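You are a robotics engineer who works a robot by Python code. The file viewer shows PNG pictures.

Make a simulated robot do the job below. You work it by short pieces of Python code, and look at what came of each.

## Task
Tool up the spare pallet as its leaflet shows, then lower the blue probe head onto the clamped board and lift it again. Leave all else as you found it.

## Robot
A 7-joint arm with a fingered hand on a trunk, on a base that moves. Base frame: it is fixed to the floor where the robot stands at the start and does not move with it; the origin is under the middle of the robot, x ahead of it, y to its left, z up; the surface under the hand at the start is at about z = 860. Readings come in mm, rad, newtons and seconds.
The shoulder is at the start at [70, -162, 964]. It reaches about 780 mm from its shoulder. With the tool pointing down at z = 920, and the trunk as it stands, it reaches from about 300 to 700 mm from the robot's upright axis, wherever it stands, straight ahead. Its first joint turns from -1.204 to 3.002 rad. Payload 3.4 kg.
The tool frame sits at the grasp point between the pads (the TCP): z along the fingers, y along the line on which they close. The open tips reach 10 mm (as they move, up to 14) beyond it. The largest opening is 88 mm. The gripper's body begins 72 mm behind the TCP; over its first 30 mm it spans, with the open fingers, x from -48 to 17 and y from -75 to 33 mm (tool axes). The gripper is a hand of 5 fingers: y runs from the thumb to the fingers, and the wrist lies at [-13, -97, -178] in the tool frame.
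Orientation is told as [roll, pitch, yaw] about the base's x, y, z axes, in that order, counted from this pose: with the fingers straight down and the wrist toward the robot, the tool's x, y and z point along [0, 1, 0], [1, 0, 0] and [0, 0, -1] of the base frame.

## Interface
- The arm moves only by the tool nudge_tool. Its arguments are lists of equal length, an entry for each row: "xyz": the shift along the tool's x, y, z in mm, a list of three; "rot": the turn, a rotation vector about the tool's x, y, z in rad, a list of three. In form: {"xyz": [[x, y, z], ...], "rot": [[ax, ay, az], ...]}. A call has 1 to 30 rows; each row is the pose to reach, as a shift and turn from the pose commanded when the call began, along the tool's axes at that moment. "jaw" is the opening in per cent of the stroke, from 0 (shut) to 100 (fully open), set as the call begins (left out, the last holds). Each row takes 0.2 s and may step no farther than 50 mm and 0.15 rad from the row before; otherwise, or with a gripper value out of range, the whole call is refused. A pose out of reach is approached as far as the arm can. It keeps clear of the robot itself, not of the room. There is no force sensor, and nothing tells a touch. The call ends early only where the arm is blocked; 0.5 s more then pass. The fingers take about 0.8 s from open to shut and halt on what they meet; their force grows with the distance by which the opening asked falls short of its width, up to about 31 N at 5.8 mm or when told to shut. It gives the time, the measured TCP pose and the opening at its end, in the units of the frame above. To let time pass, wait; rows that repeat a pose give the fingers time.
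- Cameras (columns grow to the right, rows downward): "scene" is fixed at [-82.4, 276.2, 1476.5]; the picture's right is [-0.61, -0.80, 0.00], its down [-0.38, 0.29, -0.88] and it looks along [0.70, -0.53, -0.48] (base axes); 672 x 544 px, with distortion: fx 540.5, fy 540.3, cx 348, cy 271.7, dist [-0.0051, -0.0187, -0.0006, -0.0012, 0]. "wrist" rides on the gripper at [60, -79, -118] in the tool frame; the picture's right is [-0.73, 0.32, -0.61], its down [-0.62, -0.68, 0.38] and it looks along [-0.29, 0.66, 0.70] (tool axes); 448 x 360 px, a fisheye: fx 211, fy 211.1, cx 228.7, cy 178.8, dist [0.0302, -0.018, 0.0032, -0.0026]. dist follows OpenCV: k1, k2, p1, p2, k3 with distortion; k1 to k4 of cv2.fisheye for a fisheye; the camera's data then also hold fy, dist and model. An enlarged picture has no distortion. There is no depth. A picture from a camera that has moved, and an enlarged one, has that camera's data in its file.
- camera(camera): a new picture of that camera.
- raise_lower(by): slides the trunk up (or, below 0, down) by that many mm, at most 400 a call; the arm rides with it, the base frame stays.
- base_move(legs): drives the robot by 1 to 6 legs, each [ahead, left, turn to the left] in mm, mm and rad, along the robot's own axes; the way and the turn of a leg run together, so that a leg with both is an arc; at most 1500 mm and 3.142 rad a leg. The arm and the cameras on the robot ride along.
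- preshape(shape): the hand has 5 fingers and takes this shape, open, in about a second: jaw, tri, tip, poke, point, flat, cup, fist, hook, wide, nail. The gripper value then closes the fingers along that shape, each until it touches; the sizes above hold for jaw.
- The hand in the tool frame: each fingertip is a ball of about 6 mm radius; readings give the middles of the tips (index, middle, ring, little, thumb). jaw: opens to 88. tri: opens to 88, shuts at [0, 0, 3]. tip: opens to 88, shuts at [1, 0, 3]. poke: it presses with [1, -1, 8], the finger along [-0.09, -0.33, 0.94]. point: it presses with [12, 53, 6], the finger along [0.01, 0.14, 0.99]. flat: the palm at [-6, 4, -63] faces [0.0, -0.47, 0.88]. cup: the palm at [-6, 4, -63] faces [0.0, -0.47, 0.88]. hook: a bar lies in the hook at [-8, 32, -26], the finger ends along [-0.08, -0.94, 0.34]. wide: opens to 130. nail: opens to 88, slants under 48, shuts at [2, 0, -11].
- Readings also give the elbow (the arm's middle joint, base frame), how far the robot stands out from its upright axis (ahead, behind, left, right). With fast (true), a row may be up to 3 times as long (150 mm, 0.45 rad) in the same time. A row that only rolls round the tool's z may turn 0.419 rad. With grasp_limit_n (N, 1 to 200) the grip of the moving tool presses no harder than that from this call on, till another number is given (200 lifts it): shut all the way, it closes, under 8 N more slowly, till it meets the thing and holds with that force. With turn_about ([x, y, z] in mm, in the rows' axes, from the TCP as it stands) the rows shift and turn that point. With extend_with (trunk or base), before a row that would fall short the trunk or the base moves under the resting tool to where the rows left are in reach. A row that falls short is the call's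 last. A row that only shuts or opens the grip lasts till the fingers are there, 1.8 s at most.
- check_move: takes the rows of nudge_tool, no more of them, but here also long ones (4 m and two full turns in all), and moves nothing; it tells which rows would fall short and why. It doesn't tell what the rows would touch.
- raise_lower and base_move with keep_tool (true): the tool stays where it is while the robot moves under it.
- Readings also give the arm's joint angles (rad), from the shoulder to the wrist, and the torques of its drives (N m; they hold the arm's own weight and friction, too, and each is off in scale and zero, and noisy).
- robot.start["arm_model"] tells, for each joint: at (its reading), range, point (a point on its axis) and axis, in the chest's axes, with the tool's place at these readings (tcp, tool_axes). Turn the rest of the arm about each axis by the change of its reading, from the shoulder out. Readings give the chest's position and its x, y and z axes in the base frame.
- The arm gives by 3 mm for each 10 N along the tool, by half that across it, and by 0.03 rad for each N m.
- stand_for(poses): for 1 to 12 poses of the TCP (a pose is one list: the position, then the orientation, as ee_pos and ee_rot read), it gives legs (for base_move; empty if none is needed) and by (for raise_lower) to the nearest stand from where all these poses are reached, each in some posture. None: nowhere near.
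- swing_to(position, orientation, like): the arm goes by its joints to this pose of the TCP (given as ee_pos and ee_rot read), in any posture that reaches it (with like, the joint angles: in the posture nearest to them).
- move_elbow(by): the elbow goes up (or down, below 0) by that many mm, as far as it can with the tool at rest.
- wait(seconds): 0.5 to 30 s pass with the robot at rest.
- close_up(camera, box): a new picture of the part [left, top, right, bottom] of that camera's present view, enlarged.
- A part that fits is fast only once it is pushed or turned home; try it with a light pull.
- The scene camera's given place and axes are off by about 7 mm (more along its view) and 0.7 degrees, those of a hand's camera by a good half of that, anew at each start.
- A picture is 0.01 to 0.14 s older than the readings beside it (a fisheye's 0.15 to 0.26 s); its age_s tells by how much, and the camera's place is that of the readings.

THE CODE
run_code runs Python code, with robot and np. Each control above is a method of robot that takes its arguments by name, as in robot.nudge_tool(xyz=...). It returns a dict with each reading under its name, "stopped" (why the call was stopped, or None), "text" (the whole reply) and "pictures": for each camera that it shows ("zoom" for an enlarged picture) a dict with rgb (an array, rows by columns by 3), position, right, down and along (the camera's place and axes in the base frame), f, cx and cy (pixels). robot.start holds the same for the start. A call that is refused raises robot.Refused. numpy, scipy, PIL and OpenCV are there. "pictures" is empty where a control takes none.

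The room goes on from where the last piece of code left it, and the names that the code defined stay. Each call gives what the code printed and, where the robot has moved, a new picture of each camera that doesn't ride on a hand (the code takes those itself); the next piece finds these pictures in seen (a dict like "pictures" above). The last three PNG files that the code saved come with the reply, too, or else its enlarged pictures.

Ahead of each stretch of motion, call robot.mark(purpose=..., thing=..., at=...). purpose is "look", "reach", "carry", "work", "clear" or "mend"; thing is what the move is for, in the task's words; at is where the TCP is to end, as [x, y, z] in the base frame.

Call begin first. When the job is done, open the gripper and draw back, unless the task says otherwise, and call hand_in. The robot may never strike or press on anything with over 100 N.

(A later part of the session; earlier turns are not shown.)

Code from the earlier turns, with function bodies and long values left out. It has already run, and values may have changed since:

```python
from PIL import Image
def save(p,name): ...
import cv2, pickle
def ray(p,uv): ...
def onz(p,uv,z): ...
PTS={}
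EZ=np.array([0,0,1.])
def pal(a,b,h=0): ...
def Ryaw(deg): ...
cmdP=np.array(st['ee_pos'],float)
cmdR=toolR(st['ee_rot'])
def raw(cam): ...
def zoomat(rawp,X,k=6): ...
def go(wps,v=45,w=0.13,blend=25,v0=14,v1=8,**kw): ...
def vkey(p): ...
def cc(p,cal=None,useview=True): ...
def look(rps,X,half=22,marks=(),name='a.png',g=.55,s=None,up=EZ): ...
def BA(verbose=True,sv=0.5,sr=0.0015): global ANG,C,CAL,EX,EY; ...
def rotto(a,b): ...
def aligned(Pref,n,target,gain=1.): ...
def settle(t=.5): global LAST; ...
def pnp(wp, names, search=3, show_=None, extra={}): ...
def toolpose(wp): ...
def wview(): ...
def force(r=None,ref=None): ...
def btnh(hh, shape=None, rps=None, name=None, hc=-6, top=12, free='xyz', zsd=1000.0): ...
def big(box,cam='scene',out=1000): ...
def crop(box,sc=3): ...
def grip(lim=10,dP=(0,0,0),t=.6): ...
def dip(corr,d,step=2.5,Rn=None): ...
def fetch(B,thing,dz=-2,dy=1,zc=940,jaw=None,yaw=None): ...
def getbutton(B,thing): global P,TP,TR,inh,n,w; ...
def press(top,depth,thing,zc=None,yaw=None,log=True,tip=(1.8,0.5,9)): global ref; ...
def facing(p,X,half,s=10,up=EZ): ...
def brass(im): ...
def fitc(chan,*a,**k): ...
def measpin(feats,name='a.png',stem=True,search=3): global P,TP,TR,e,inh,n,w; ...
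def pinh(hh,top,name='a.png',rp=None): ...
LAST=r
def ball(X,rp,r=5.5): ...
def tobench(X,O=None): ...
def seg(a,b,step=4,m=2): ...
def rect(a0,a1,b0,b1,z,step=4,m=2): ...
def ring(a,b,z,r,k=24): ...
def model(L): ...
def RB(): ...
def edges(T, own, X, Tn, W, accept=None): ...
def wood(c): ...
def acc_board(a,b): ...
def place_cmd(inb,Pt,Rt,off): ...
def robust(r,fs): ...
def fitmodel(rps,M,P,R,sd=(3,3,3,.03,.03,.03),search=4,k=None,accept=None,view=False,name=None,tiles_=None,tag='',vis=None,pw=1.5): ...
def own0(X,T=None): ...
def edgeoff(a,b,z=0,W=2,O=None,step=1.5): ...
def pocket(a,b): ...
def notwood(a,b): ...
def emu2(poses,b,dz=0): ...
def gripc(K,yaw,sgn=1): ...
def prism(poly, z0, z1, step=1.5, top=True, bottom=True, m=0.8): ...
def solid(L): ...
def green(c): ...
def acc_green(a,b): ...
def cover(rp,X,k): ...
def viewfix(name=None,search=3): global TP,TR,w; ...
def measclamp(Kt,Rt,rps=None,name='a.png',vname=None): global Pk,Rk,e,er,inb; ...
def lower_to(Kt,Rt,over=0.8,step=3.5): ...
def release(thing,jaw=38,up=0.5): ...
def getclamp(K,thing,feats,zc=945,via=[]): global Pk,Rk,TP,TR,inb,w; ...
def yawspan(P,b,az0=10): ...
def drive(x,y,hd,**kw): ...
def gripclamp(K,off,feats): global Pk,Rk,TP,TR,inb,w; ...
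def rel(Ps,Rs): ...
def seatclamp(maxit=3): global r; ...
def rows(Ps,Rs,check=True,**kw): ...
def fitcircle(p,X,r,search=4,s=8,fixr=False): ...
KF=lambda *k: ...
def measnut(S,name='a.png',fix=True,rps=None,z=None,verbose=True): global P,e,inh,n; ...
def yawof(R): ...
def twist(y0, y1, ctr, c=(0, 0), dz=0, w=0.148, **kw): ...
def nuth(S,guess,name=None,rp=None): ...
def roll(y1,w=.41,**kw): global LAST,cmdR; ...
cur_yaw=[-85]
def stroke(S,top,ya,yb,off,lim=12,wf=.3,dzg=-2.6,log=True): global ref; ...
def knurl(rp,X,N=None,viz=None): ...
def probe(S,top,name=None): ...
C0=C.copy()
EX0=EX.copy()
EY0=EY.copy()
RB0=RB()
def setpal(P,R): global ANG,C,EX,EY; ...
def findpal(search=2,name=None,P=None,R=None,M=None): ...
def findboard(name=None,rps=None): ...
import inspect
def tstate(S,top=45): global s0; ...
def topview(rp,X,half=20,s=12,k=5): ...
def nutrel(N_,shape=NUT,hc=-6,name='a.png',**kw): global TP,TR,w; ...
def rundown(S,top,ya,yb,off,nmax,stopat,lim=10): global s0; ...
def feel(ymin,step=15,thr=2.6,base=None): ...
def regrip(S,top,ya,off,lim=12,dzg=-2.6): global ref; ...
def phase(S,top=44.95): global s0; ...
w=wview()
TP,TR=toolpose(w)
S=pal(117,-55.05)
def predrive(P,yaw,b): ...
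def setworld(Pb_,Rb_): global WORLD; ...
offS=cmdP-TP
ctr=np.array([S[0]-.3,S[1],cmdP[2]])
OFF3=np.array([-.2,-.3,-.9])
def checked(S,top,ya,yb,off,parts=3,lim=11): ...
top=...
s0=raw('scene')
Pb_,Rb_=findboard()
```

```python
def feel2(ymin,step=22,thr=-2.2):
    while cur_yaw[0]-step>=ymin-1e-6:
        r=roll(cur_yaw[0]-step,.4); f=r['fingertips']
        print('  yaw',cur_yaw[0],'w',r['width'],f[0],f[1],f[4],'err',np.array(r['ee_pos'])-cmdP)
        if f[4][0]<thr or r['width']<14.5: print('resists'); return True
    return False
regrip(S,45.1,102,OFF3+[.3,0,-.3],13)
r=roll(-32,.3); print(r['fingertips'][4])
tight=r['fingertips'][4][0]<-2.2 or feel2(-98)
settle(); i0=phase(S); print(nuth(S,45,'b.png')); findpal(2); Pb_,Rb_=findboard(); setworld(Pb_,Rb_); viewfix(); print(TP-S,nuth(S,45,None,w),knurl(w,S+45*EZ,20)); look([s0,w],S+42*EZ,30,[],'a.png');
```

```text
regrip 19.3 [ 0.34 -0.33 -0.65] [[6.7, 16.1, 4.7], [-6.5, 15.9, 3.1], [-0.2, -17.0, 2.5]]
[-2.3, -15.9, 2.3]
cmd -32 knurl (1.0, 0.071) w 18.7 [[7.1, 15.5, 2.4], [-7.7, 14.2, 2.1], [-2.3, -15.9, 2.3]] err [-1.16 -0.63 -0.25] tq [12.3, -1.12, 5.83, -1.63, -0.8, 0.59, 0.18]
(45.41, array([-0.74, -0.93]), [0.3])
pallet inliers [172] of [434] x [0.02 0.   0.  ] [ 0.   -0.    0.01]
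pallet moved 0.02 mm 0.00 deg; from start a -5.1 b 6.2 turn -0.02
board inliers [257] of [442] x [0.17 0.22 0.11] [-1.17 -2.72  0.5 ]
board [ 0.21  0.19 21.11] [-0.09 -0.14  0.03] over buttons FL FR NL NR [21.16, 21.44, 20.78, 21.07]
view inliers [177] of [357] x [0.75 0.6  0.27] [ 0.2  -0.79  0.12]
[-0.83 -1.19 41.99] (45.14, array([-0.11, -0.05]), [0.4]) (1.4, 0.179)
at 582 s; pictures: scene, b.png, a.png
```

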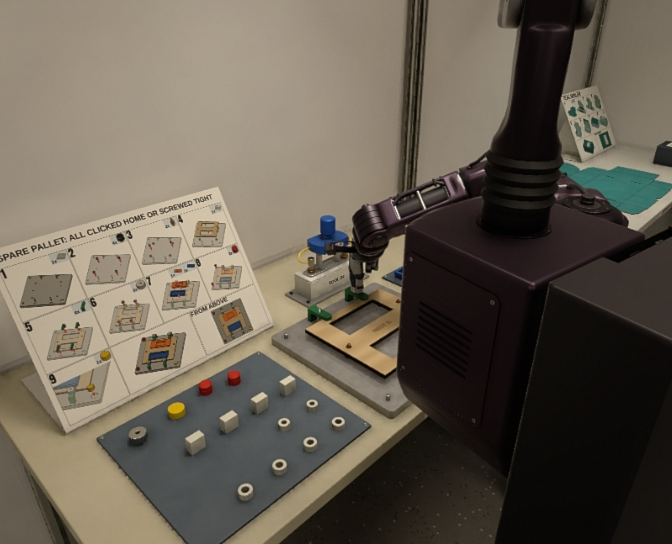

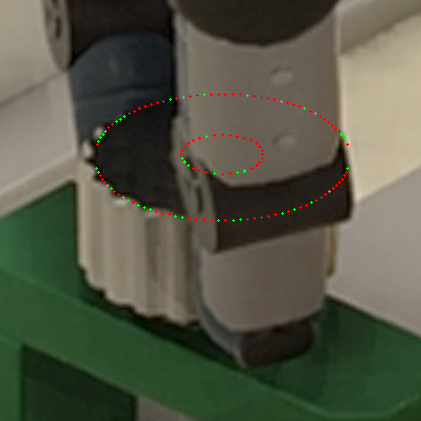

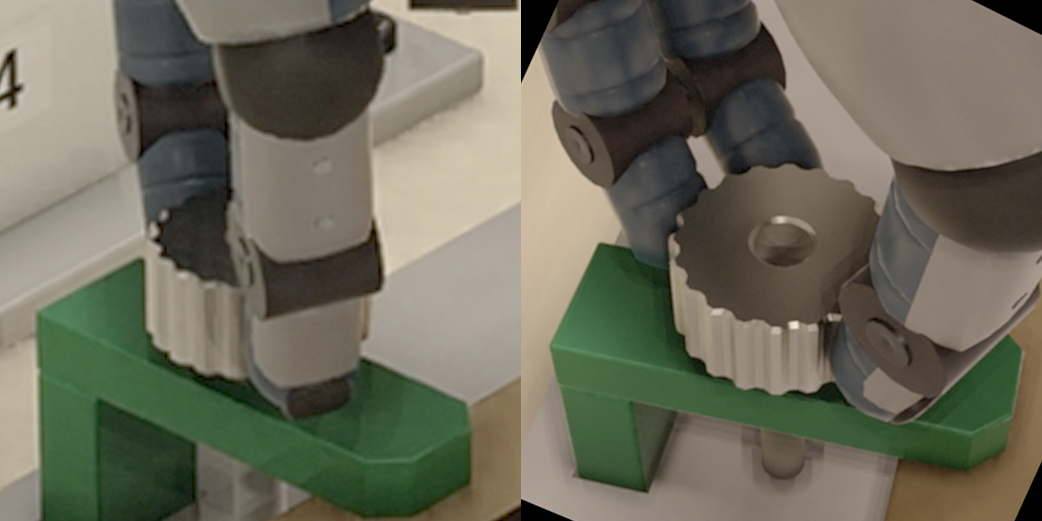

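```python
r=roll(-43,.2,grasp_limit_n=18); settle(); i1=phase(S)
viewfix(); print(TP-S,nuth(S,45,None,w),knurl(w,S+45*EZ,20)); look([s0,w],S+42*EZ,30,[],'a.png'); Image.fromarray(np.hstack([i0,i1])).save('b.png')
```

```text
cmd -43 knurl (-6.1, 0.02) w 17.2 [[7.1, 15.5, 2.4], [-7.7, 12.9, 2.0], [-0.2, -16.2, 1.3]] err [-2.26  0.27 -0.85] tq [13.33, -1.38, 6.07, -2.36, -1.03, 0.52, 0.19]
view inliers [254] of [394] x [ 0.4  -0.2  -0.52] [-0.02 -0.97  1.15]
[-1.58 -1.45 42.12] (45.27, array([-0.12, -0.03]), [0.43]) (6.2, 0.16)
at 583 s; pictures: scene, a.png, b.png
```

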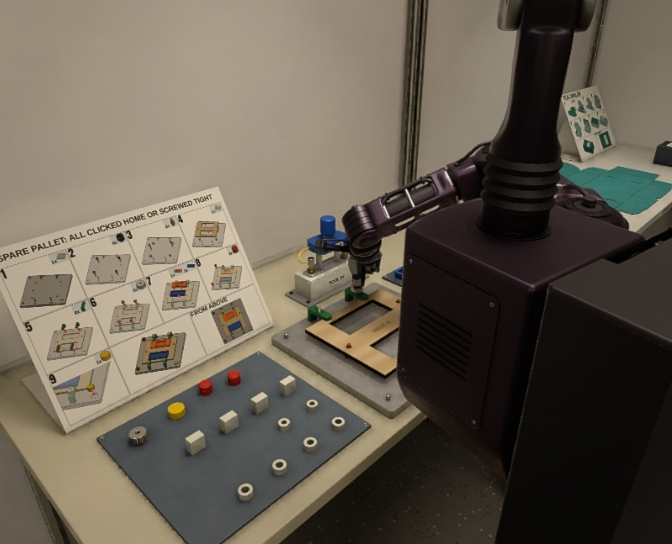

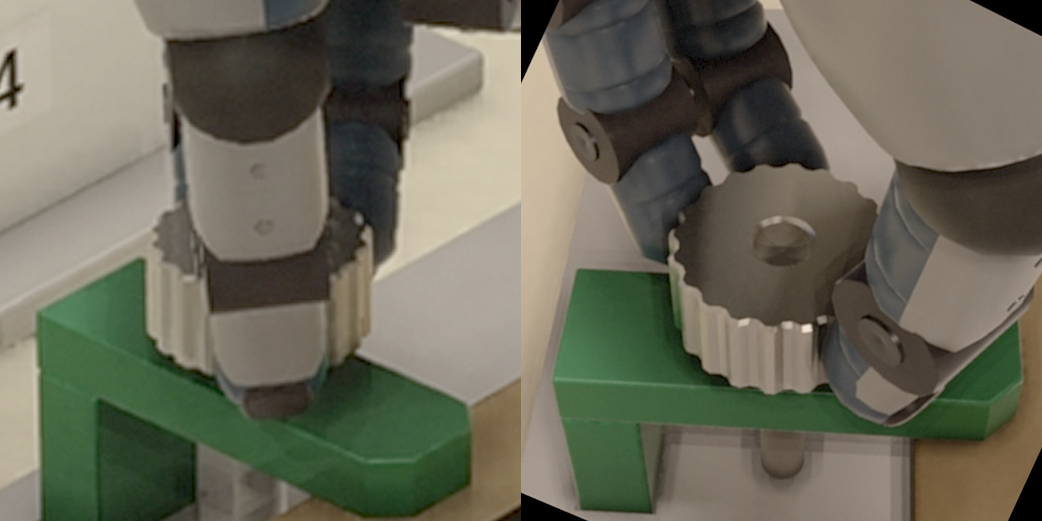

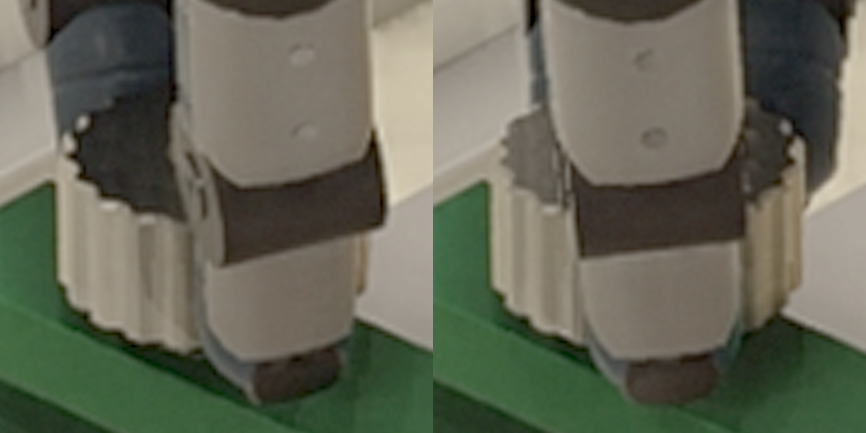

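```python
def wphase(S,top=45.1):
    viewfix(); k=knurl(w,S+top*EZ,20); print('  yaw',cur_yaw[0],'phase',k,'h',nuth(S,top,None,w)[0],'TP-S',TP-S,'w',LAST['width'],[LAST['fingertips'][i] for i in(0,1,4)]); return k[0]
def steps(S,ymin,p0,step=27):
    while cur_yaw[0]-step>=ymin-1e-6:
        roll(cur_yaw[0]-step,.25); settle(); p=wphase(S); dp=(p-p0+9)%18-9; p0=p
        if abs(dp)<4 or LAST['fingertips'][4][0]<-3: print('knurl stands',dp); return True,p
    return False,p0
tight,p0=steps(S,-98,6.2)
s0=raw('scene'); print(nuth(S,45,'b.png'),knurl(s0,S+45*EZ,20)); look([s0,w],S+42*EZ,30,[],'a.png'); findboard();
```

```text
view inliers [298] of [536] x [ 0.53  0.57 -1.04] [-0.87 -0.7   1.64]
  yaw -70 phase (-2.4, 0.173) h 45.26 TP-S [-2.25 -0.84 42.02] w 17.4 [[7.1, 15.5, 2.4], [-8.3, 13.8, 1.7], [-0.4, -15.6, 2.4]]
view inliers [300] of [667] x [0.91 0.51 0.08] [-0.06 -2.38  2.02]
  yaw -97 phase (-7.0, 0.161) h 45.38 TP-S [-1.3   0.02 42.38] w 16.4 [[7.4, 13.9, 2.6], [-6.5, 13.8, 2.7], [-1.8, -16.8, 2.4]]
(44.82, array([-0.13, -0.16]), [0.37]) (8.6, 0.031)
board inliers [253] of [442] x [0.18 0.24 0.01] [-1.07 -1.51  0.43]
board [ 0.22  0.2  21.01] [-0.07 -0.07  0.02] over buttons FL FR NL NR [20.99, 21.22, 20.79, 21.02]
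at 585 s; pictures: scene, b.png, a.png
```

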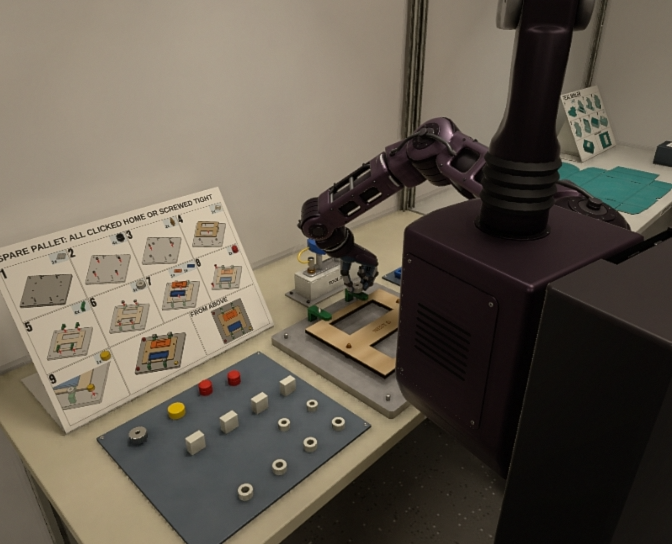

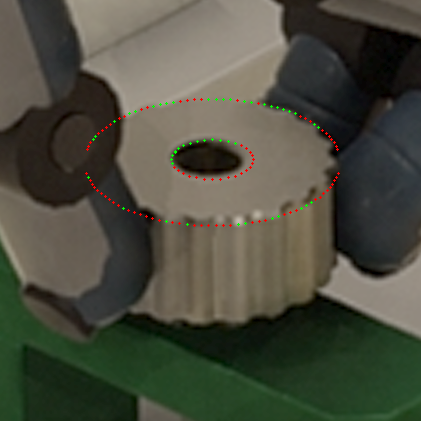

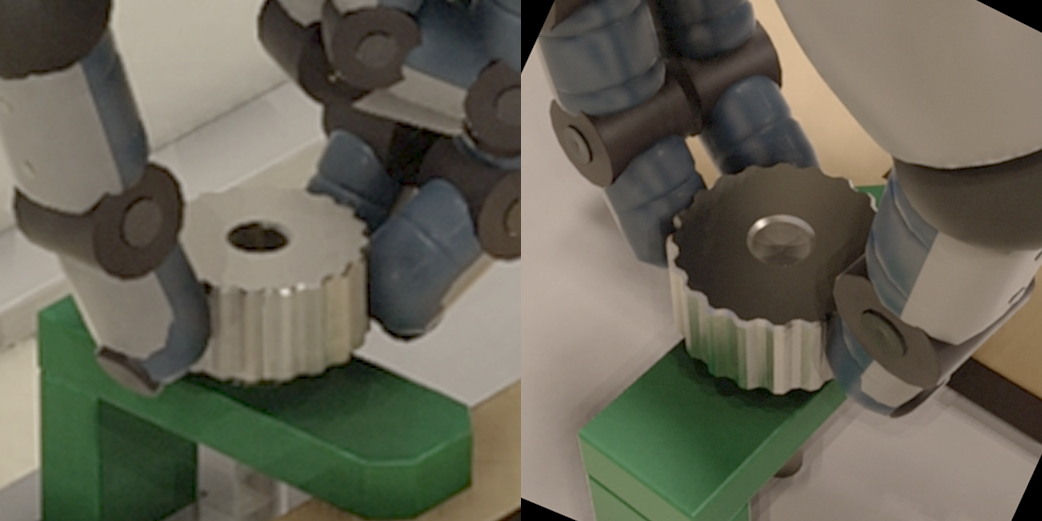

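```python
regrip(S,44.9,-62,OFF3+[1.2,0.3,0],20); settle(); p0=wphase(S)
tight,p0=steps(S,-98,p0)
s0=raw('scene'); print(tight,nuth(S,45,'b.png'),knurl(s0,S+45*EZ,20)); look([s0,w],S+42*EZ,30,[],'a.png'); findboard();
```

```text
regrip 19.9 [-1.06 -1.73  0.65] [[8.0, 12.5, 3.1], [-7.2, 15.2, 2.6], [0.1, -17.5, 1.9]]
view inliers [316] of [486] x [ 0.15  0.04 -0.05] [-0.15 -1.09  2.71]
  yaw -62 phase (-7.2, 0.141) h 45.22 TP-S [ 1.11 -0.31 42.37] w 16.4 [[6.4, 11.7, 3.6], [-7.0, 14.5, 2.8], [-0.9, -18.0, 1.8]]
view inliers [279] of [621] x [-0.25  1.27  0.99] [-0.33 -1.72  0.64]
  yaw -89 phase (0.2, 0.15) h 45.23 TP-S [ 1.68 -0.58 42.71] w 15.0 [[6.7, 12.6, 4.6], [-7.0, 14.5, 2.8], [-1.3, -17.7, 1.8]]
False (44.99, array([-0.17, -0.22]), [0.41]) (3.4, 0.05)
board inliers [251] of [442] x [ 0.16  0.21 -0.03] [-1.03 -1.27  0.3 ]
board [ 0.19  0.18 20.97] [-0.07 -0.06  0.02] over buttons FL FR NL NR [20.94, 21.16, 20.78, 21.0]
at 591 s; pictures: scene, b.png, a.png
```

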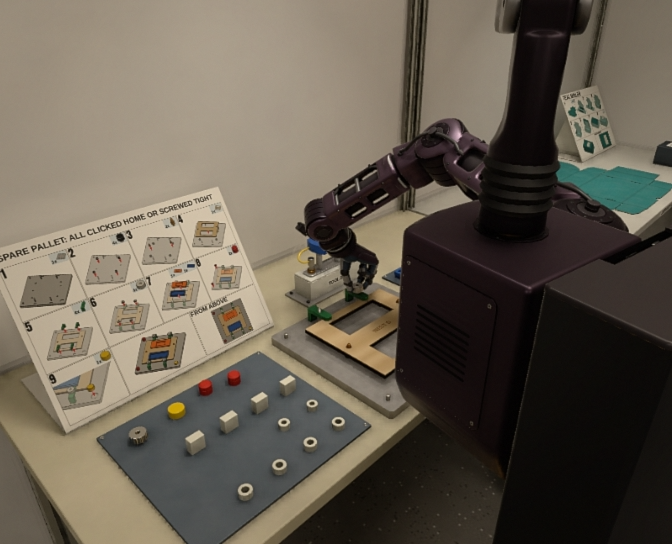

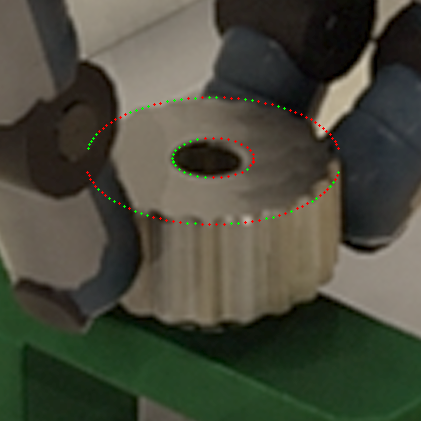

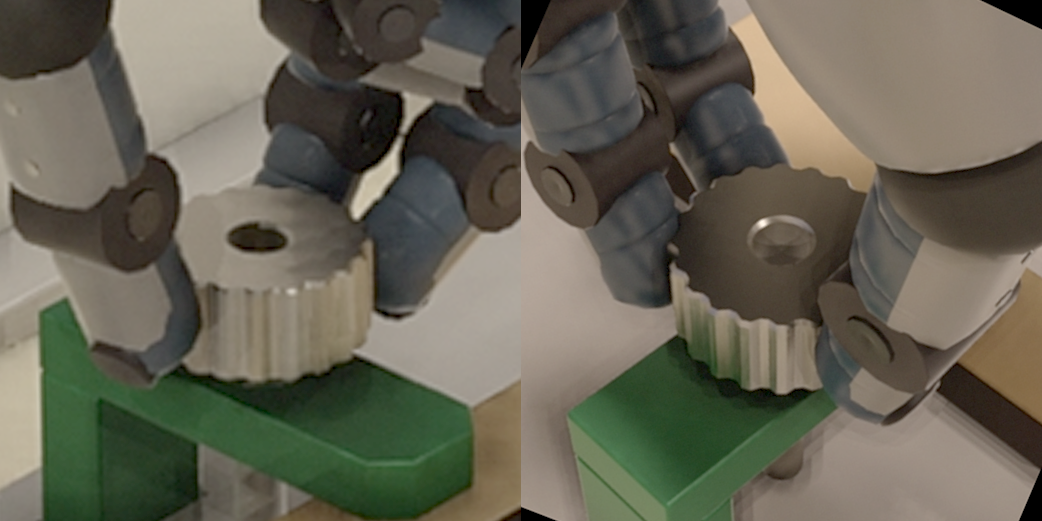

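```python
regrip(S,44.9,45,OFF3+[.3,0,-.2],16); settle(); p0=wphase(S)
tight,p0=steps(S,-98,p0)
s0=raw('scene'); print(tight,nuth(S,45,'b.png'),knurl(s0,S+45*EZ,20)); look([s0,w],S+42*EZ,30,[],'a.png'); findboard();
```

```text
regrip 19.1 [ 0.84 -0.33  0.75] [[6.3, 14.5, 4.7], [-7.8, 14.8, 3.6], [0.0, -17.5, 2.5]]
view inliers [316] of [472] x [2.7  0.05 0.67] [0.63 0.09 0.13]
  yaw 45 phase (-4.7, 0.157) h 45.46 TP-S [ 0.9  -0.31 41.73] w 18.5 [[7.8, 14.1, 4.7], [-7.8, 14.8, 3.6], [0.0, -17.5, 2.5]]
view inliers [242] of [385] x [1.66 0.62 0.3 ] [0.82 0.39 0.49]
  yaw 18 phase (6.8, 0.162) h 45.39 TP-S [ 0.52  0.13 41.71] w 16.5 [[8.5, 12.6, 2.8], [-7.0, 14.2, 2.7], [-3.3, -16.2, 1.8]]
knurl stands -6.5
True (45.05, array([-0.18, -0.22]), [0.4]) (7.0, 0.138)
board inliers [257] of [442] x [ 0.1   0.14 -0.06] [-1.57 -0.74  0.14]
board [ 0.12  0.12 20.94] [-0.1  -0.03  0.01] over buttons FL FR NL NR [20.83, 21.12, 20.75, 21.05]
at 599 s; pictures: scene, b.png, a.png
```

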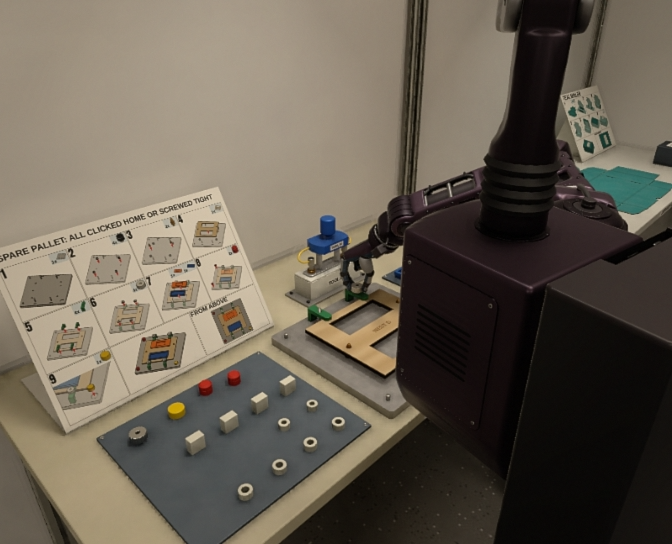

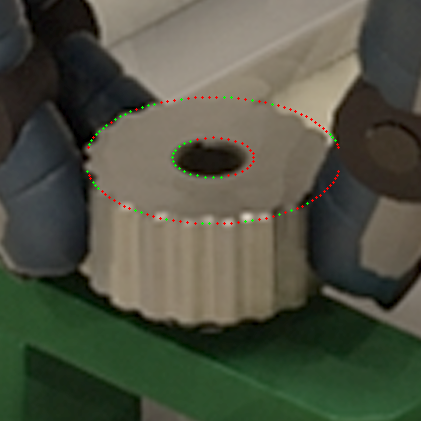

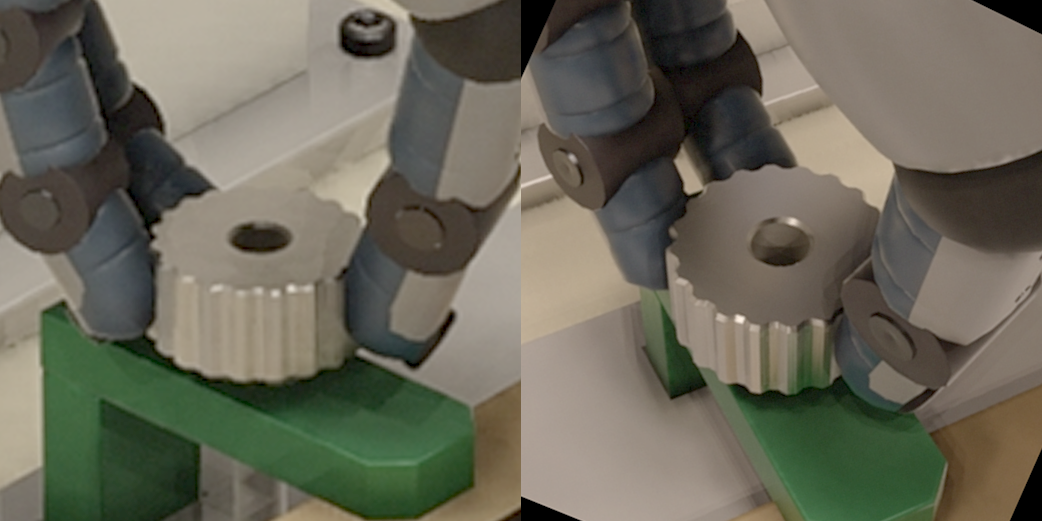

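```python
i0=phase(S); roll(6,.2,grasp_limit_n=20); settle(); i1=phase(S); wphase(S); Image.fromarray(np.hstack([i0,i1])).save('b.png')
```

```text
cmd 18 knurl (7.0, 0.142) w 16.5 [[8.5, 12.6, 2.8], [-7.0, 14.2, 2.7], [-3.3, -16.2, 1.8]] err [-0.56 -0.43 -0.35] tq [11.88, 0.56, 5.34, -2.8, -0.26, 0.24, 0.05]
cmd 6 knurl (-6.3, 0.117) w 15.4 [[8.5, 12.6, 2.8], [-6.2, 12.9, 3.9], [-1.5, -17.0, 2.2]] err [ 0.14 -0.03  0.45] tq [11.99, -0.18, 5.83, -1.87, -0.37, 0.37, 0.14]
view inliers [238] of [376] x [ 1.17 -1.26  0.01] [0.1  0.57 0.99]
  yaw 6 phase (-6.3, 0.141) h 45.15 TP-S [ 0.55 -0.67 41.74] w 15.4 [[8.5, 12.6, 2.8], [-6.2, 12.9, 3.9], [-1.5, -17.0, 2.2]]
at 600 s; pictures: scene, b.png
```

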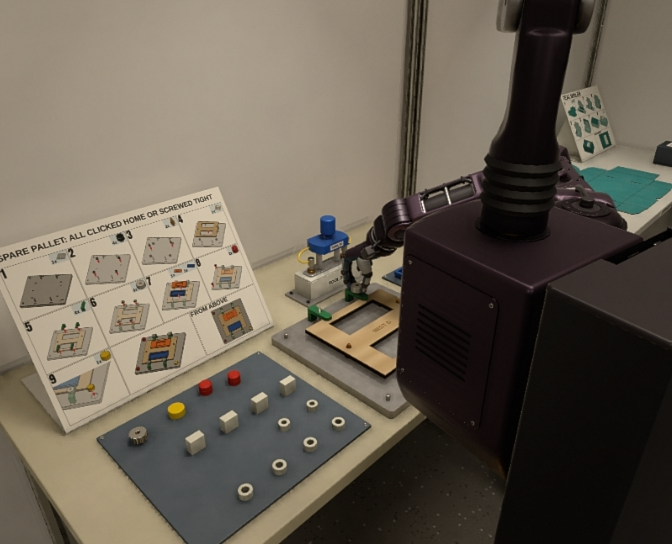

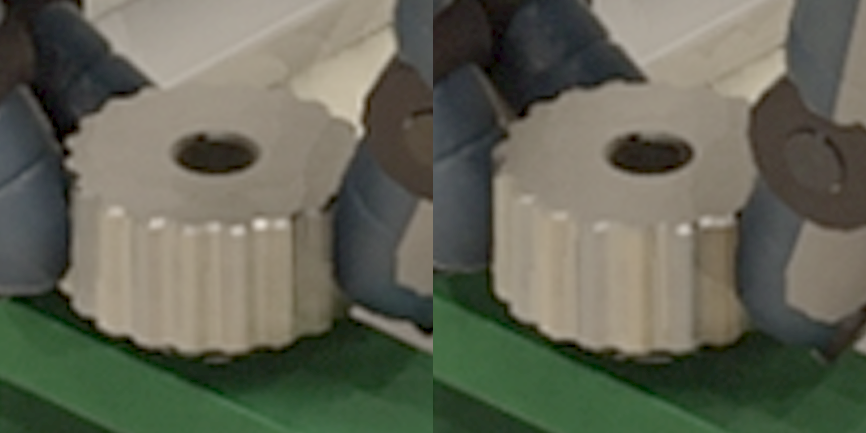

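```python
def steps(S,ymin,p0,step=27):
    while cur_yaw[0]-step>=ymin-1e-6:
        roll(cur_yaw[0]-step,.25); settle(); p=wphase(S); dp=(p-p0+9)%18-9; p0=p
        if abs(dp)<4 or LAST['fingertips'][4][0]<-4.5 or LAST['width']<13.5: print('stop; knurl change',dp); return True,p
    return False,p0
tight,p0=steps(S,-98,-6.3,step=26)
s0=raw('scene'); print(tight,nuth(S,45,'b.png'),knurl(s0,S+45*EZ,20)); look([s0,w],S+42*EZ,30,[],'a.png'); findboard(); findpal(2)
```

```text
view inliers [210] of [348] x [ 1.98  2.45 -0.34] [0.57 0.68 3.15]
  yaw -20 phase (-2.1, 0.02) h 46.6 TP-S [ 7.11  0.07 42.31] w 6.7 [[5.0, 7.2, 2.6], [-8.1, 8.0, 3.0], [12.5, 6.0, -5.9]]
stop; knurl change 4.199999999999999
True (44.51, array([-0.75, -0.94]), [0.48]) (6.1, 0.054)
board inliers [188] of [442] x [-0.18 -0.23 -1.15] [ 5.88 -1.97  1.21]
board [-0.21 -0.2  19.85] [ 0.31 -0.17  0.07] over buttons FL FR NL NR [20.55, 19.58, 20.11, 19.15]
pallet inliers [169] of [434] x [-1.41 -0.31  0.  ] [ 0.   -0.   -3.69]
pallet moved 1.44 mm -0.21 deg; from start a -6.5 b 6.2 turn -0.23
at 602 s; pictures: scene, b.png, a.png
```

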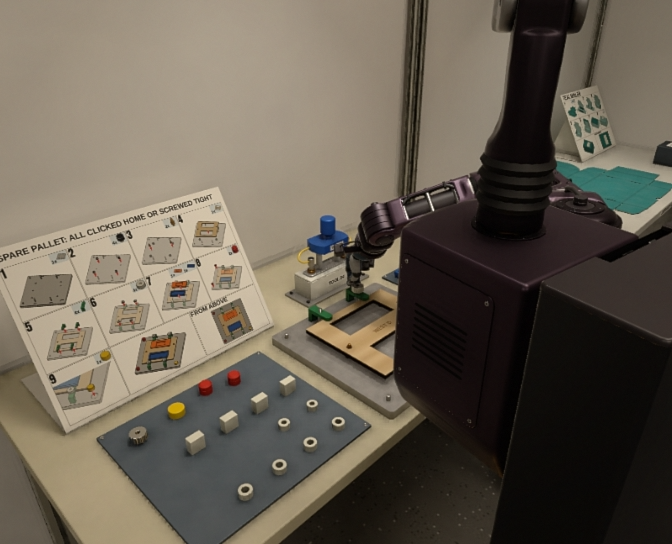

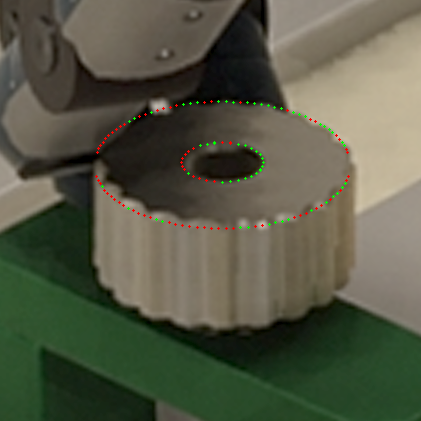

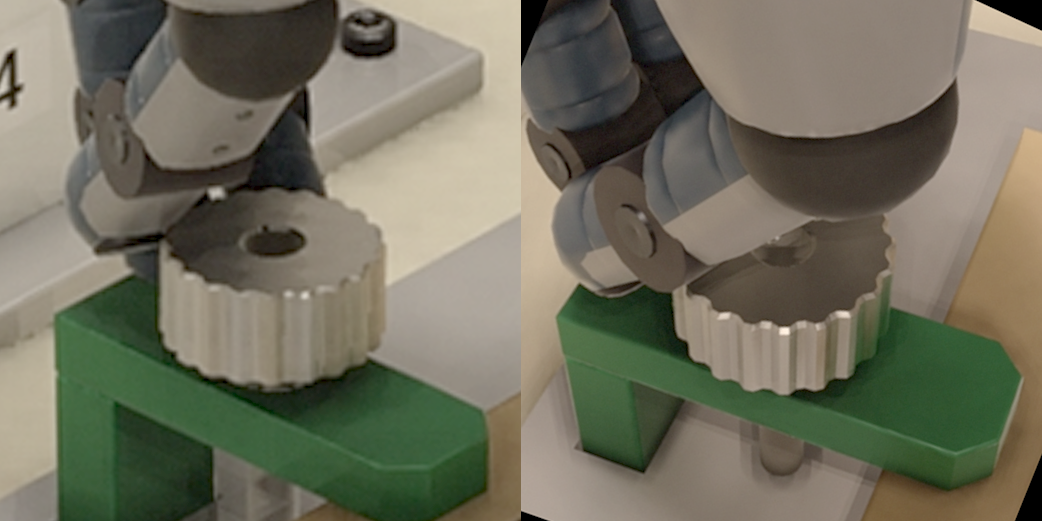

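```python
S=pal(117,-55.05); robot.mark(purpose='mend',thing='knurled nut (far right), thumb slipped',at=(S+58*EZ).tolist())
P0=cmdP.copy(); R0=cmdR.copy()
rows([P0+[4,0,2],P0+[5,0,9],P0+[4,0,17]],[R0]*3,check=False,grasp_limit_n=4)
Pg=S+58*EZ+OFF3
rows([ (cmdP+Pg)/2]+[Pg]*7,[Ryaw(y) for y in np.linspace(-20,45,9)[1:]],jaw=45); cur_yaw[0]=45; settle()
s0=raw('scene'); findpal(2); Pb_,Rb_=findboard(); setworld(Pb_,Rb_); viewfix(); S=pal(117,-55.05)
print(LAST['fingertips'],TP-S)
print('FR',nuth(S,45,'a.png'),nuth(S,45,'b.png',w),knurl(s0,S+45*EZ,20),knurl(w,S+45*EZ,20))
for nm,X in(('NL',pal(-117,55.05)),('NR',pal(-117,-55.05))):
    try: print(nm,nuth(X,45,'c.png',w))
    except Exception as ex: print(nm,ex)
```

```text
Traceback (most recent call last):
  File "code156", line 5, in <module>
    rows([ (cmdP+Pg)/2]+[Pg]*7,[Ryaw(y) for y in np.linspace(-20,45,9)[1:]],jaw=45); cur_yaw[0]=45; settle()
    ~~~~^^^^^^^^^^^^^^^^^^^^^^^^^^^^^^^^^^^^^^^^^^^^^^^^^^^^^^^^^^^^^^^^^^^^^^^^^^^
  File "code106", line 8, in rows
    r=_rows(Ps,Rs,**kw)
  File "code20", line 9, in rows
    r=robot.nudge_tool(xyz=xyz,rot=rot,**kw); LAST=r
Refused: row 1 steps farther than a row can; nothing moved
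at 603 s; pictures: scene
```

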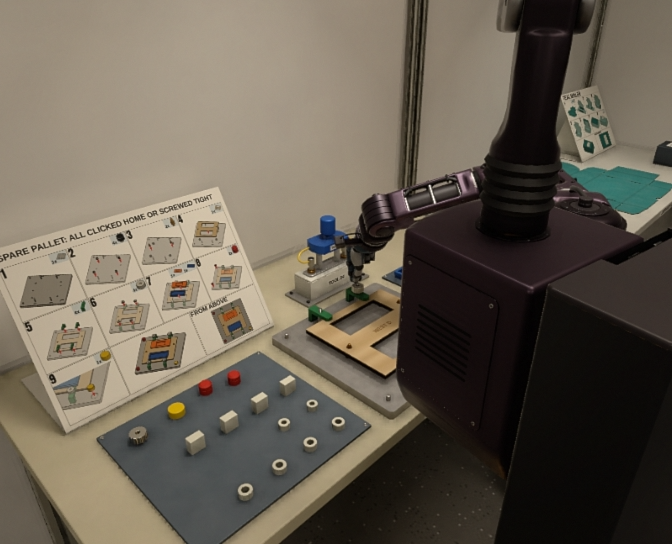

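```python
print(cmdP,yawof(cmdR),cur_yaw,Pg,LAST['ee_pos'],LAST['ee_rot'],LAST['fingertips'],LAST['text'][-300:])
```

```text
[ 710.76 -350.67  935.25] -19.999999999999996 [-20] [ 704.99 -351.44  934.15] [710.7, -351.0, 935.2] [-0.001, -0.004, -0.35] [[7.4, 4.2, 3.8], [-7.7, 1.6, 1.0], [-21.0, -2.8, -54.9], [-30.8, -4.4, -59.5], [2.1, -3.7, 0.5]] bout the tool's z of: [1.396, -0.698]
trunk travel left (down, up): [-697.0, 243.0]
robot x, y, heading: [152.5, -126.2, -0.013]
stands out: [597.0, 261.0, 261.0, 450.0]
chest position: [154.8, -130.8, 1209.7]
chest axes: [[0.9999, -0.0111, -0.0009], [0.0111, 0.9999, 0.0017], [0.0009, -0.0018, 1.0]]
at 603 s; pictures: none, as the robot has not moved
```

```python
print(LAST['text'])
print(rel([(cmdP+Pg)/2]+[Pg]*7,[Ryaw(y) for y in np.linspace(-20,45,9)[1:]]))
```

```text
t: 602.7
ee_pos: [710.7, -351.0, 935.2]
ee_rot: [-0.001, -0.004, -0.35]
width: 0.8
shape: tri
fingertips: [[7.4, 4.2, 3.8], [-7.7, 1.6, 1.0], [-21.0, -2.8, -54.9], [-30.8, -4.4, -59.5], [2.1, -3.7, 0.5]]
joint angles: [1.552, 0.852, -1.881, 1.772, 0.799, -1.143, 1.536]
joint torques: [11.09, 0.66, 5.09, -1.03, -0.44, 0.16, -0.03]
elbow: [441.2, -510.8, 1198.9]
joints allow a turn about the tool's z of: [1.396, -0.698]
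trunk travel left (down, up): [-697.0, 243.0]
robot x, y, heading: [152.5, -126.2, -0.013]
stands out: [597.0, 261.0, 261.0, 450.0]
chest position: [154.8, -130.8, 1209.7]
chest axes: [[0.9999, -0.0111, -0.0009], [0.0111, 0.9999, 0.0017], [0.0009, -0.0018, 1.0]]
([[-1.3488608020753794, -2.5810874266535517, 0.5499999999999544], [-2.6977216041507734, -5.162174853306977, 1.0999999999999088], [-2.6977216041507734, -5.162174853306977, 1.0999999999999088], [-2.6977216041507734, -5.162174853306977, 1.0999999999999088], [-2.6977216041507734, -5.162174853306977, 1.0999999999999088], [-2.6977216041507734, -5.162174853306977, 1.0999999999999088], [-2.6977216041507734, -5.162174853306977, 1.0999999999999088], [-2.6977216041507734, -5.162174853306977, 1.0999999999999088]], [[0.0, 0.0, 0.20725784867432662], [0.0, 0.0, 0.06544984694978735], [0.0, 0.0, -0.0763581547747519], [0.0, 0.0, -0.21816615649929116], [0.0, 0.0, -0.35997415822383044], [0.0, 0.0, -0.5017821599483697], [0.0, 0.0, -0.6435901616729093], [0.0, 0.0, -0.7853981633974484]])
at 603 s; pictures: none, as the robot has not moved
```

```python
R0=np.array([[0,1,0],[1,0,0],[0,0,-1.]]).T
assert np.allclose(Ryaw(-20),cmdR)
rows([ (cmdP+Pg)/2]+[Pg]*7,[Ryaw(y) for y in np.linspace(-20,45,9)[1:]],jaw=45); cur_yaw[0]=45; settle()
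s0=raw('scene'); findpal(2); Pb_,Rb_=findboard(); setworld(Pb_,Rb_); viewfix(); S=pal(117,-55.05)
print(LAST['fingertips'],TP-S)
print('FR',nuth(S,45,'a.png'),nuth(S,45,'b.png',w),knurl(s0,S+45*EZ,20),knurl(w,S+45*EZ,20))
for nm,X in(('NL',pal(-117,55.05)),('NR',pal(-117,-55.05))):
    try: print(nm,nuth(X,45,'c.png',w))
    except Exception as ex: print(nm,ex)
```

```text
pallet inliers [168] of [434] x [-0. -0. -0.] [ 0.   -0.    0.01]
pallet moved 0.00 mm 0.00 deg; from start a -6.5 b 6.2 turn -0.23
board inliers [242] of [442] x [ 0.14  0.17 -0.19] [-1.5  -0.03  0.11]
board [ 0.16  0.15 20.81] [-0.09  0.01  0.01] over buttons FL FR NL NR [20.67, 20.93, 20.7, 20.96]
view inliers [321] of [482] x [ 1.08 -1.48  0.85] [ 1.37 -0.48 -0.07]
[[7.0, 26.0, 2.4], [-6.8, 26.5, 2.9], [-20.6, -5.6, -46.4], [-30.3, -7.3, -51.8], [0.2, -26.7, 3.0]] [ 0.4  -0.74 58.2 ]
FR (44.87, array([0.2 , 0.25]), [0.45]) (45.05, array([ 0.06, -0.34]), [0.42]) (-3.0, 0.089) (-3.6, 0.132)
NL 'NoneType' object is not subscriptable
NR 'NoneType' object is not subscriptable
at 605 s; pictures: scene, a.png, b.png
```

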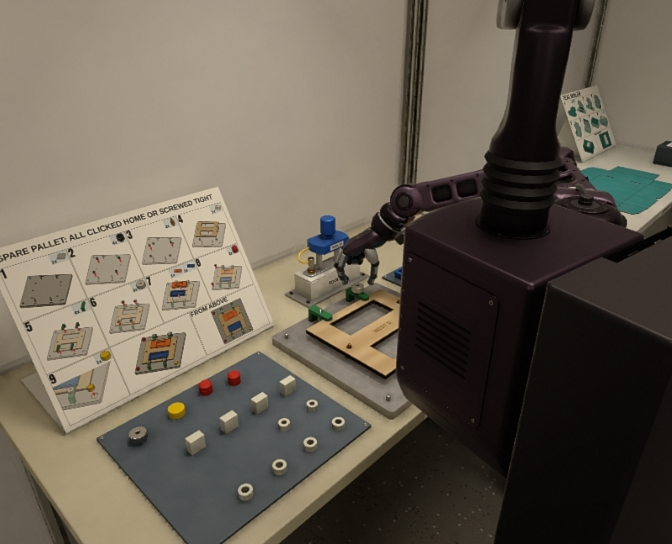

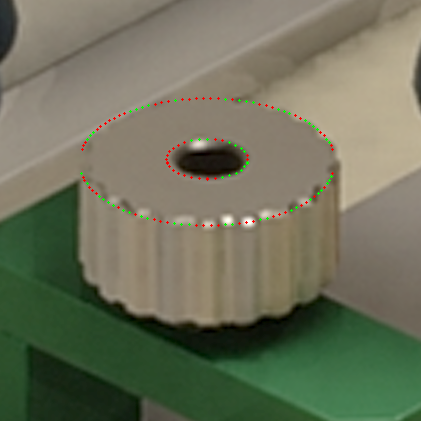

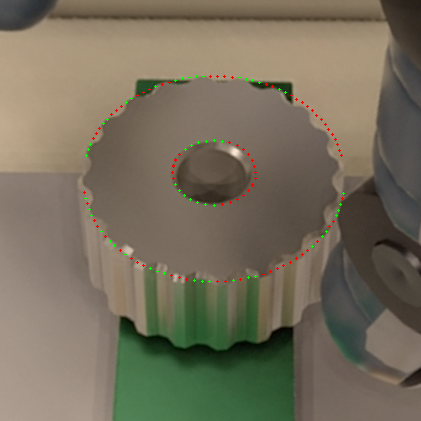

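```python
robot.mark(purpose='work',thing='knurled nut (far right)',at=(S+42.5*EZ).tolist())
Pg=cmdP+[-.3,.6,-15.6]
rows([Pg+8*EZ,Pg+2*EZ,Pg],[cmdR]*3,check=False)
rows([cmdP],[cmdR],jaw=0,grasp_limit_n=13); settle(); i0=phase(S); p0=wphase(S)
tight,p0=steps(S,-98,p0,step=26)
i1=phase(S); Image.fromarray(np.hstack([i0,i1])).save('b.png'); print(tight,nuth(S,45,None)); look([s0,w],S+42*EZ,30,[],'a.png'); findpal(2);findboard();
```

```text
cmd 45 knurl (-3.4, 0.085) w 19.9 [[7.2, 14.3, 2.9], [-8.0, 15.3, 2.7], [0.1, -16.1, 2.5]] err [-0.89 -1.16 -1.75] tq [11.77, 0.56, 5.73, -1.57, 0.07, 0.69, 0.05]
view inliers [307] of [472] x [ 1.65 -0.47  0.44] [ 0.28 -0.2  -0.27]
  yaw 45 phase (-4.5, 0.127) h 44.75 TP-S [-0.45 -0.62 41.77] w 19.9 [[7.2, 14.3, 2.9], [-8.0, 15.3, 2.7], [0.1, -16.1, 2.5]]
view inliers [246] of [385] x [0.88 0.3  1.06] [ 0.57 -0.65  0.07]
  yaw 19 phase (-4.3, 0.114) h 44.7 TP-S [-0.35 -0.04 41.85] w 18.3 [[7.7, 14.1, 3.1], [-8.0, 15.3, 2.7], [-3.6, -16.4, 1.9]]
stop; knurl change 0.1999999999999993
cmd 19 knurl (-3.0, 0.112) w 18.3 [[7.7, 14.1, 3.1], [-8.0, 15.3, 2.7], [-3.6, -16.4, 1.9]] err [-1.09 -1.06  0.55] tq [11.74, -0.14, 5.71, -1.96, -0.18, 0.47, 0.09]
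True (44.9, array([-0.19, -0.24]), [0.43])
pallet inliers [164] of [434] x [ 0.01 -0.01  0.  ] [ 0.   -0.    0.04]
pallet moved 0.01 mm 0.00 deg; from start a -6.5 b 6.1 turn -0.23
board inliers [249] of [442] x [ 0.11  0.15 -0.08] [-1.75 -0.24  0.02]
board [ 0.13  0.13 20.92] [-0.1  0.   0. ] over buttons FL FR NL NR [20.77, 21.08, 20.77, 21.08]
at 610 s; pictures: scene, b.png, a.png
```

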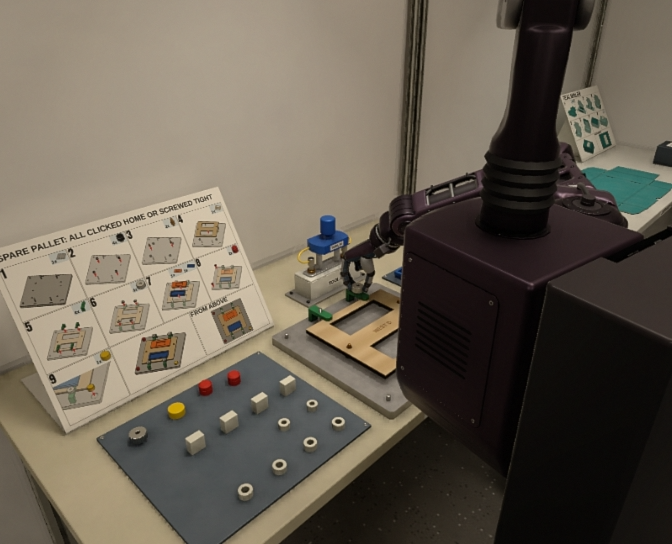

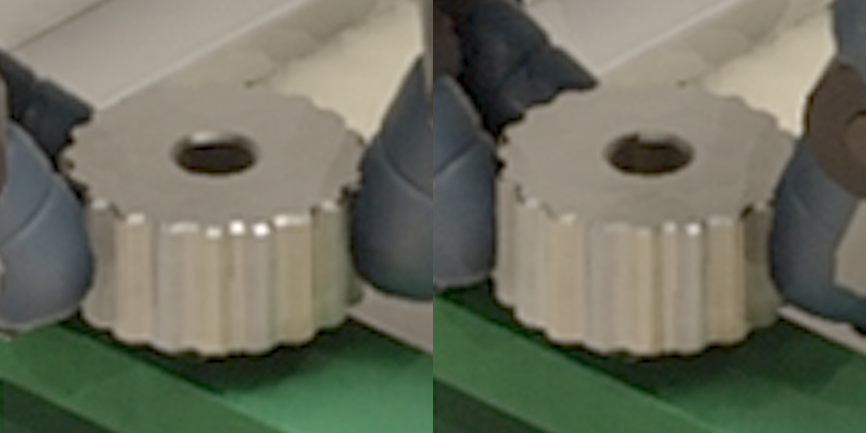

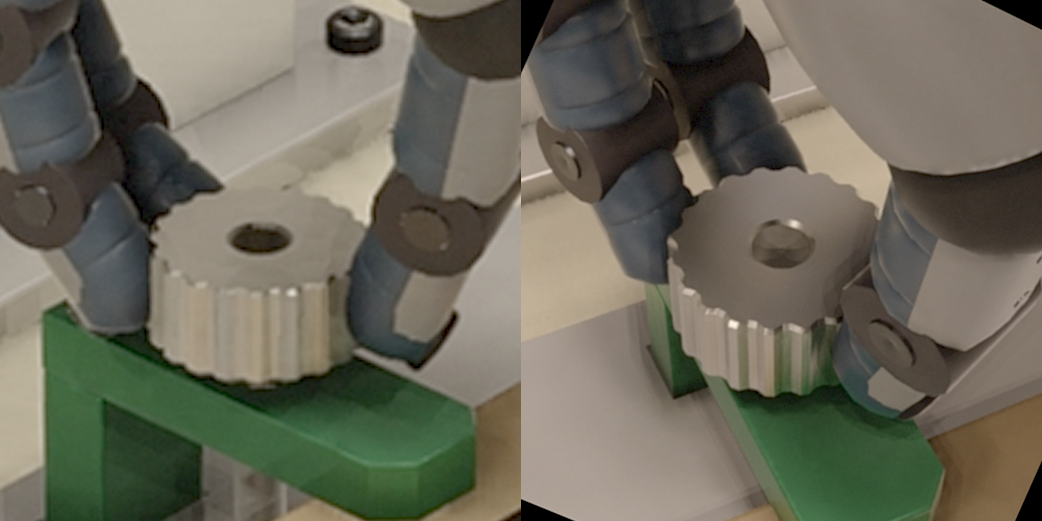

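```python
roll(8,.2,grasp_limit_n=20); settle(); i2=phase(S); wphase(S); Image.fromarray(np.hstack([i1,i2])).save('b.png')
```

```text
cmd 8 knurl (-3.1, 0.038) w 16.3 [[7.4, 12.7, 2.8], [-6.7, 15.3, 3.7], [-3.8, -14.7, 1.2]] err [ 0.01  1.34 -0.15] tq [12.13, 0.46, 6.04, -1.93, -0.35, 0.43, 0.19]
view inliers [247] of [377] x [ 0.26 -0.69 -1.11] [-0.21 -0.11 -0.59]
  yaw 8 phase (-4.8, 0.136) h 44.67 TP-S [-0.56  0.17 42.02] w 16.3 [[7.4, 12.7, 2.8], [-6.7, 15.3, 3.7], [-3.8, -14.7, 1.2]]
at 611 s; pictures: scene, b.png
```

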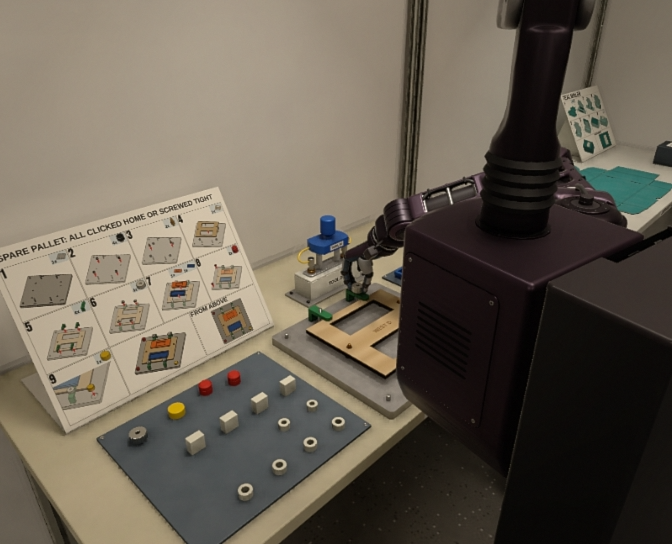

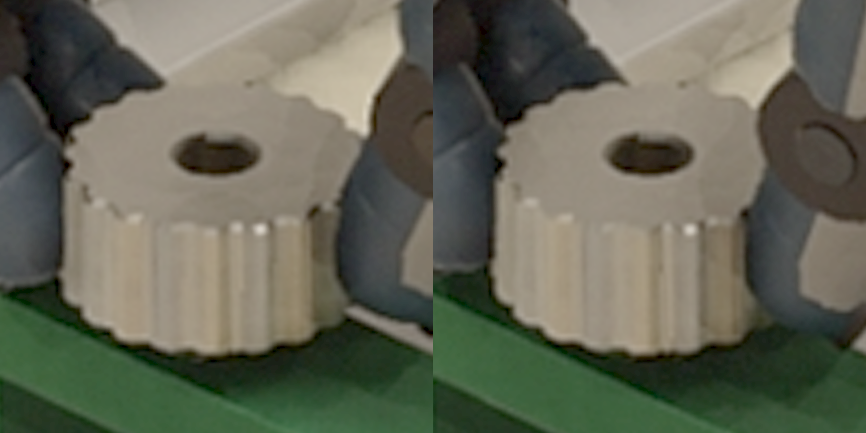

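```python
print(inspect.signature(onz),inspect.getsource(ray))
save(w,'a.png'); Image.fromarray(cv2.resize(w['rgb'],None,fx=2.5,fy=2.5,interpolation=cv2.INTER_CUBIC)).save('a.png')
for uv in [(273.5,327),(66,432)]:
    o,d_=ray(cc(s0),np.array(uv,float)); d_=d_[0]; X=o+d_*(866-o[2])/d_[2]; print(X,RB0.T@(X-C0) if not callable(RB0) else 0)
print(RB0.T@(PTS['n4']-C0))
```

```text
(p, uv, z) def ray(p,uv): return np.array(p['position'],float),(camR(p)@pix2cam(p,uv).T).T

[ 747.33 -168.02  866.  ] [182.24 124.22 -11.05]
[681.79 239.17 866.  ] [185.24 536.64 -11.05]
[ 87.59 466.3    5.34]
at 611 s; pictures: a.png
```

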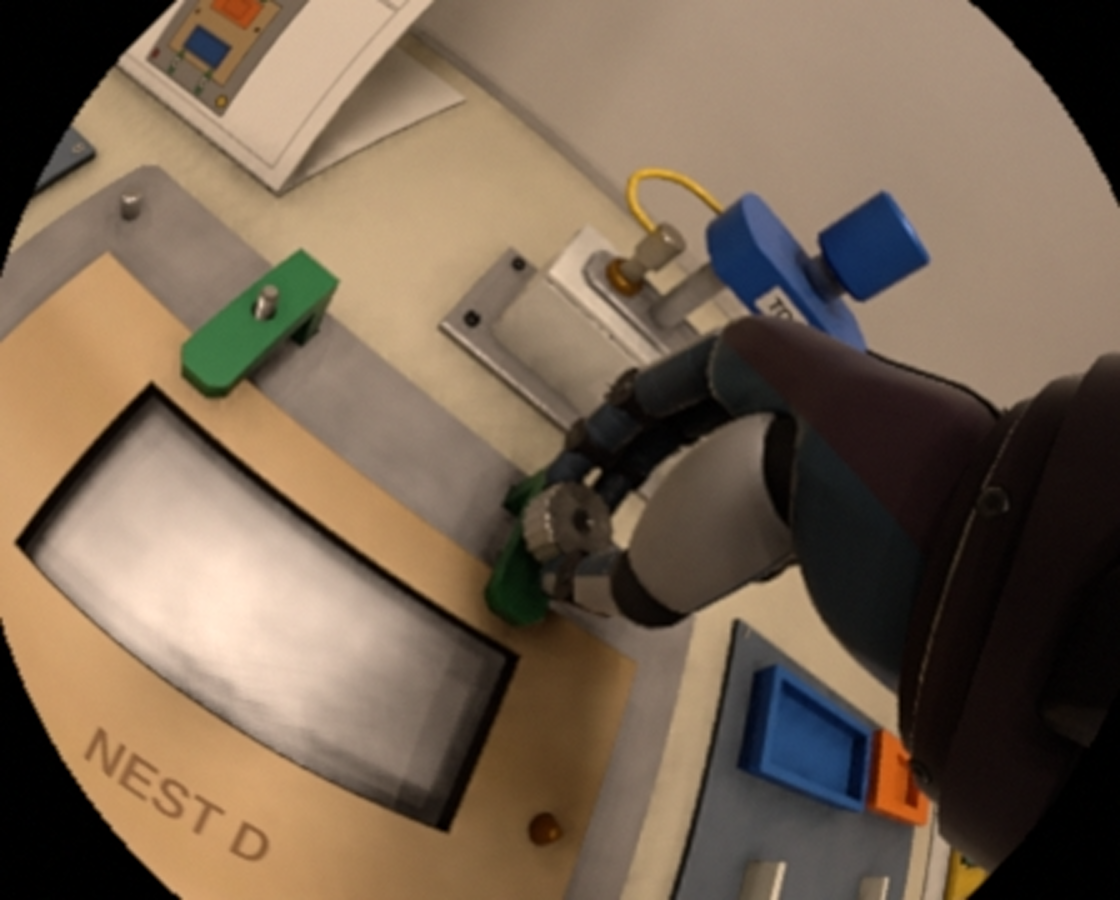

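```python
def b0(a,b,h=0): return C0+a*EX0+b*EY0+h*EZ
KEEP={}
KEEP['probe1']=[zoomat(w,b0(227,-60,100),2.5),zoomat(w,b0(227,-78,135),5),zoomat(w,b0(227,-25,60),5)]
KEEP['ins1']=[zoomat(w,np.array([728,-545,885.]),3)]
save(KEEP['probe1'][0],'b.png')
print(yawspan(PTS['n4'],(152.5,-126.2,-.75),70))
release('knurled nut (far right)',jaw=45,up=1.0)
N_=PTS['n4']; robot.mark(purpose='reach',thing='knurled nut',at=(N_-2.6*EZ).tolist())
P0=cmdP.copy()
go([(P0+38*EZ,None),([N_[0],N_[1]-25,P0[2]+34],60),(N_+18*EZ+[0,-.5,-1],62)],blend=25)
settle()
P=nutrel(N_)
pnp(w,['kb1','kb2','kb3','kb4','kp1','kp2']); TP2,_=toolpose(w); print('TP by mat',TP2,'part-TP',N_-TP2)
```

```text
[20, 100]
t 616.1 pos [597.7, 152.2, 899.8] rot [-0.005, 0.001, 1.075] w 40.0 stopped None
part seen at [599.8  153.71 882.39] [0.5] vs [597.18 153.59 882.39] TP [596.96 153.2  901.35] part-TP [  2.84   0.5  -18.96] TP-cmd [-0.22  0.11  1.96]
pnp: none
TP by mat [596.96 153.2  901.35] part-TP [  0.22   0.39 -18.96]
at 617 s; pictures: scene, b.png, a.png
```

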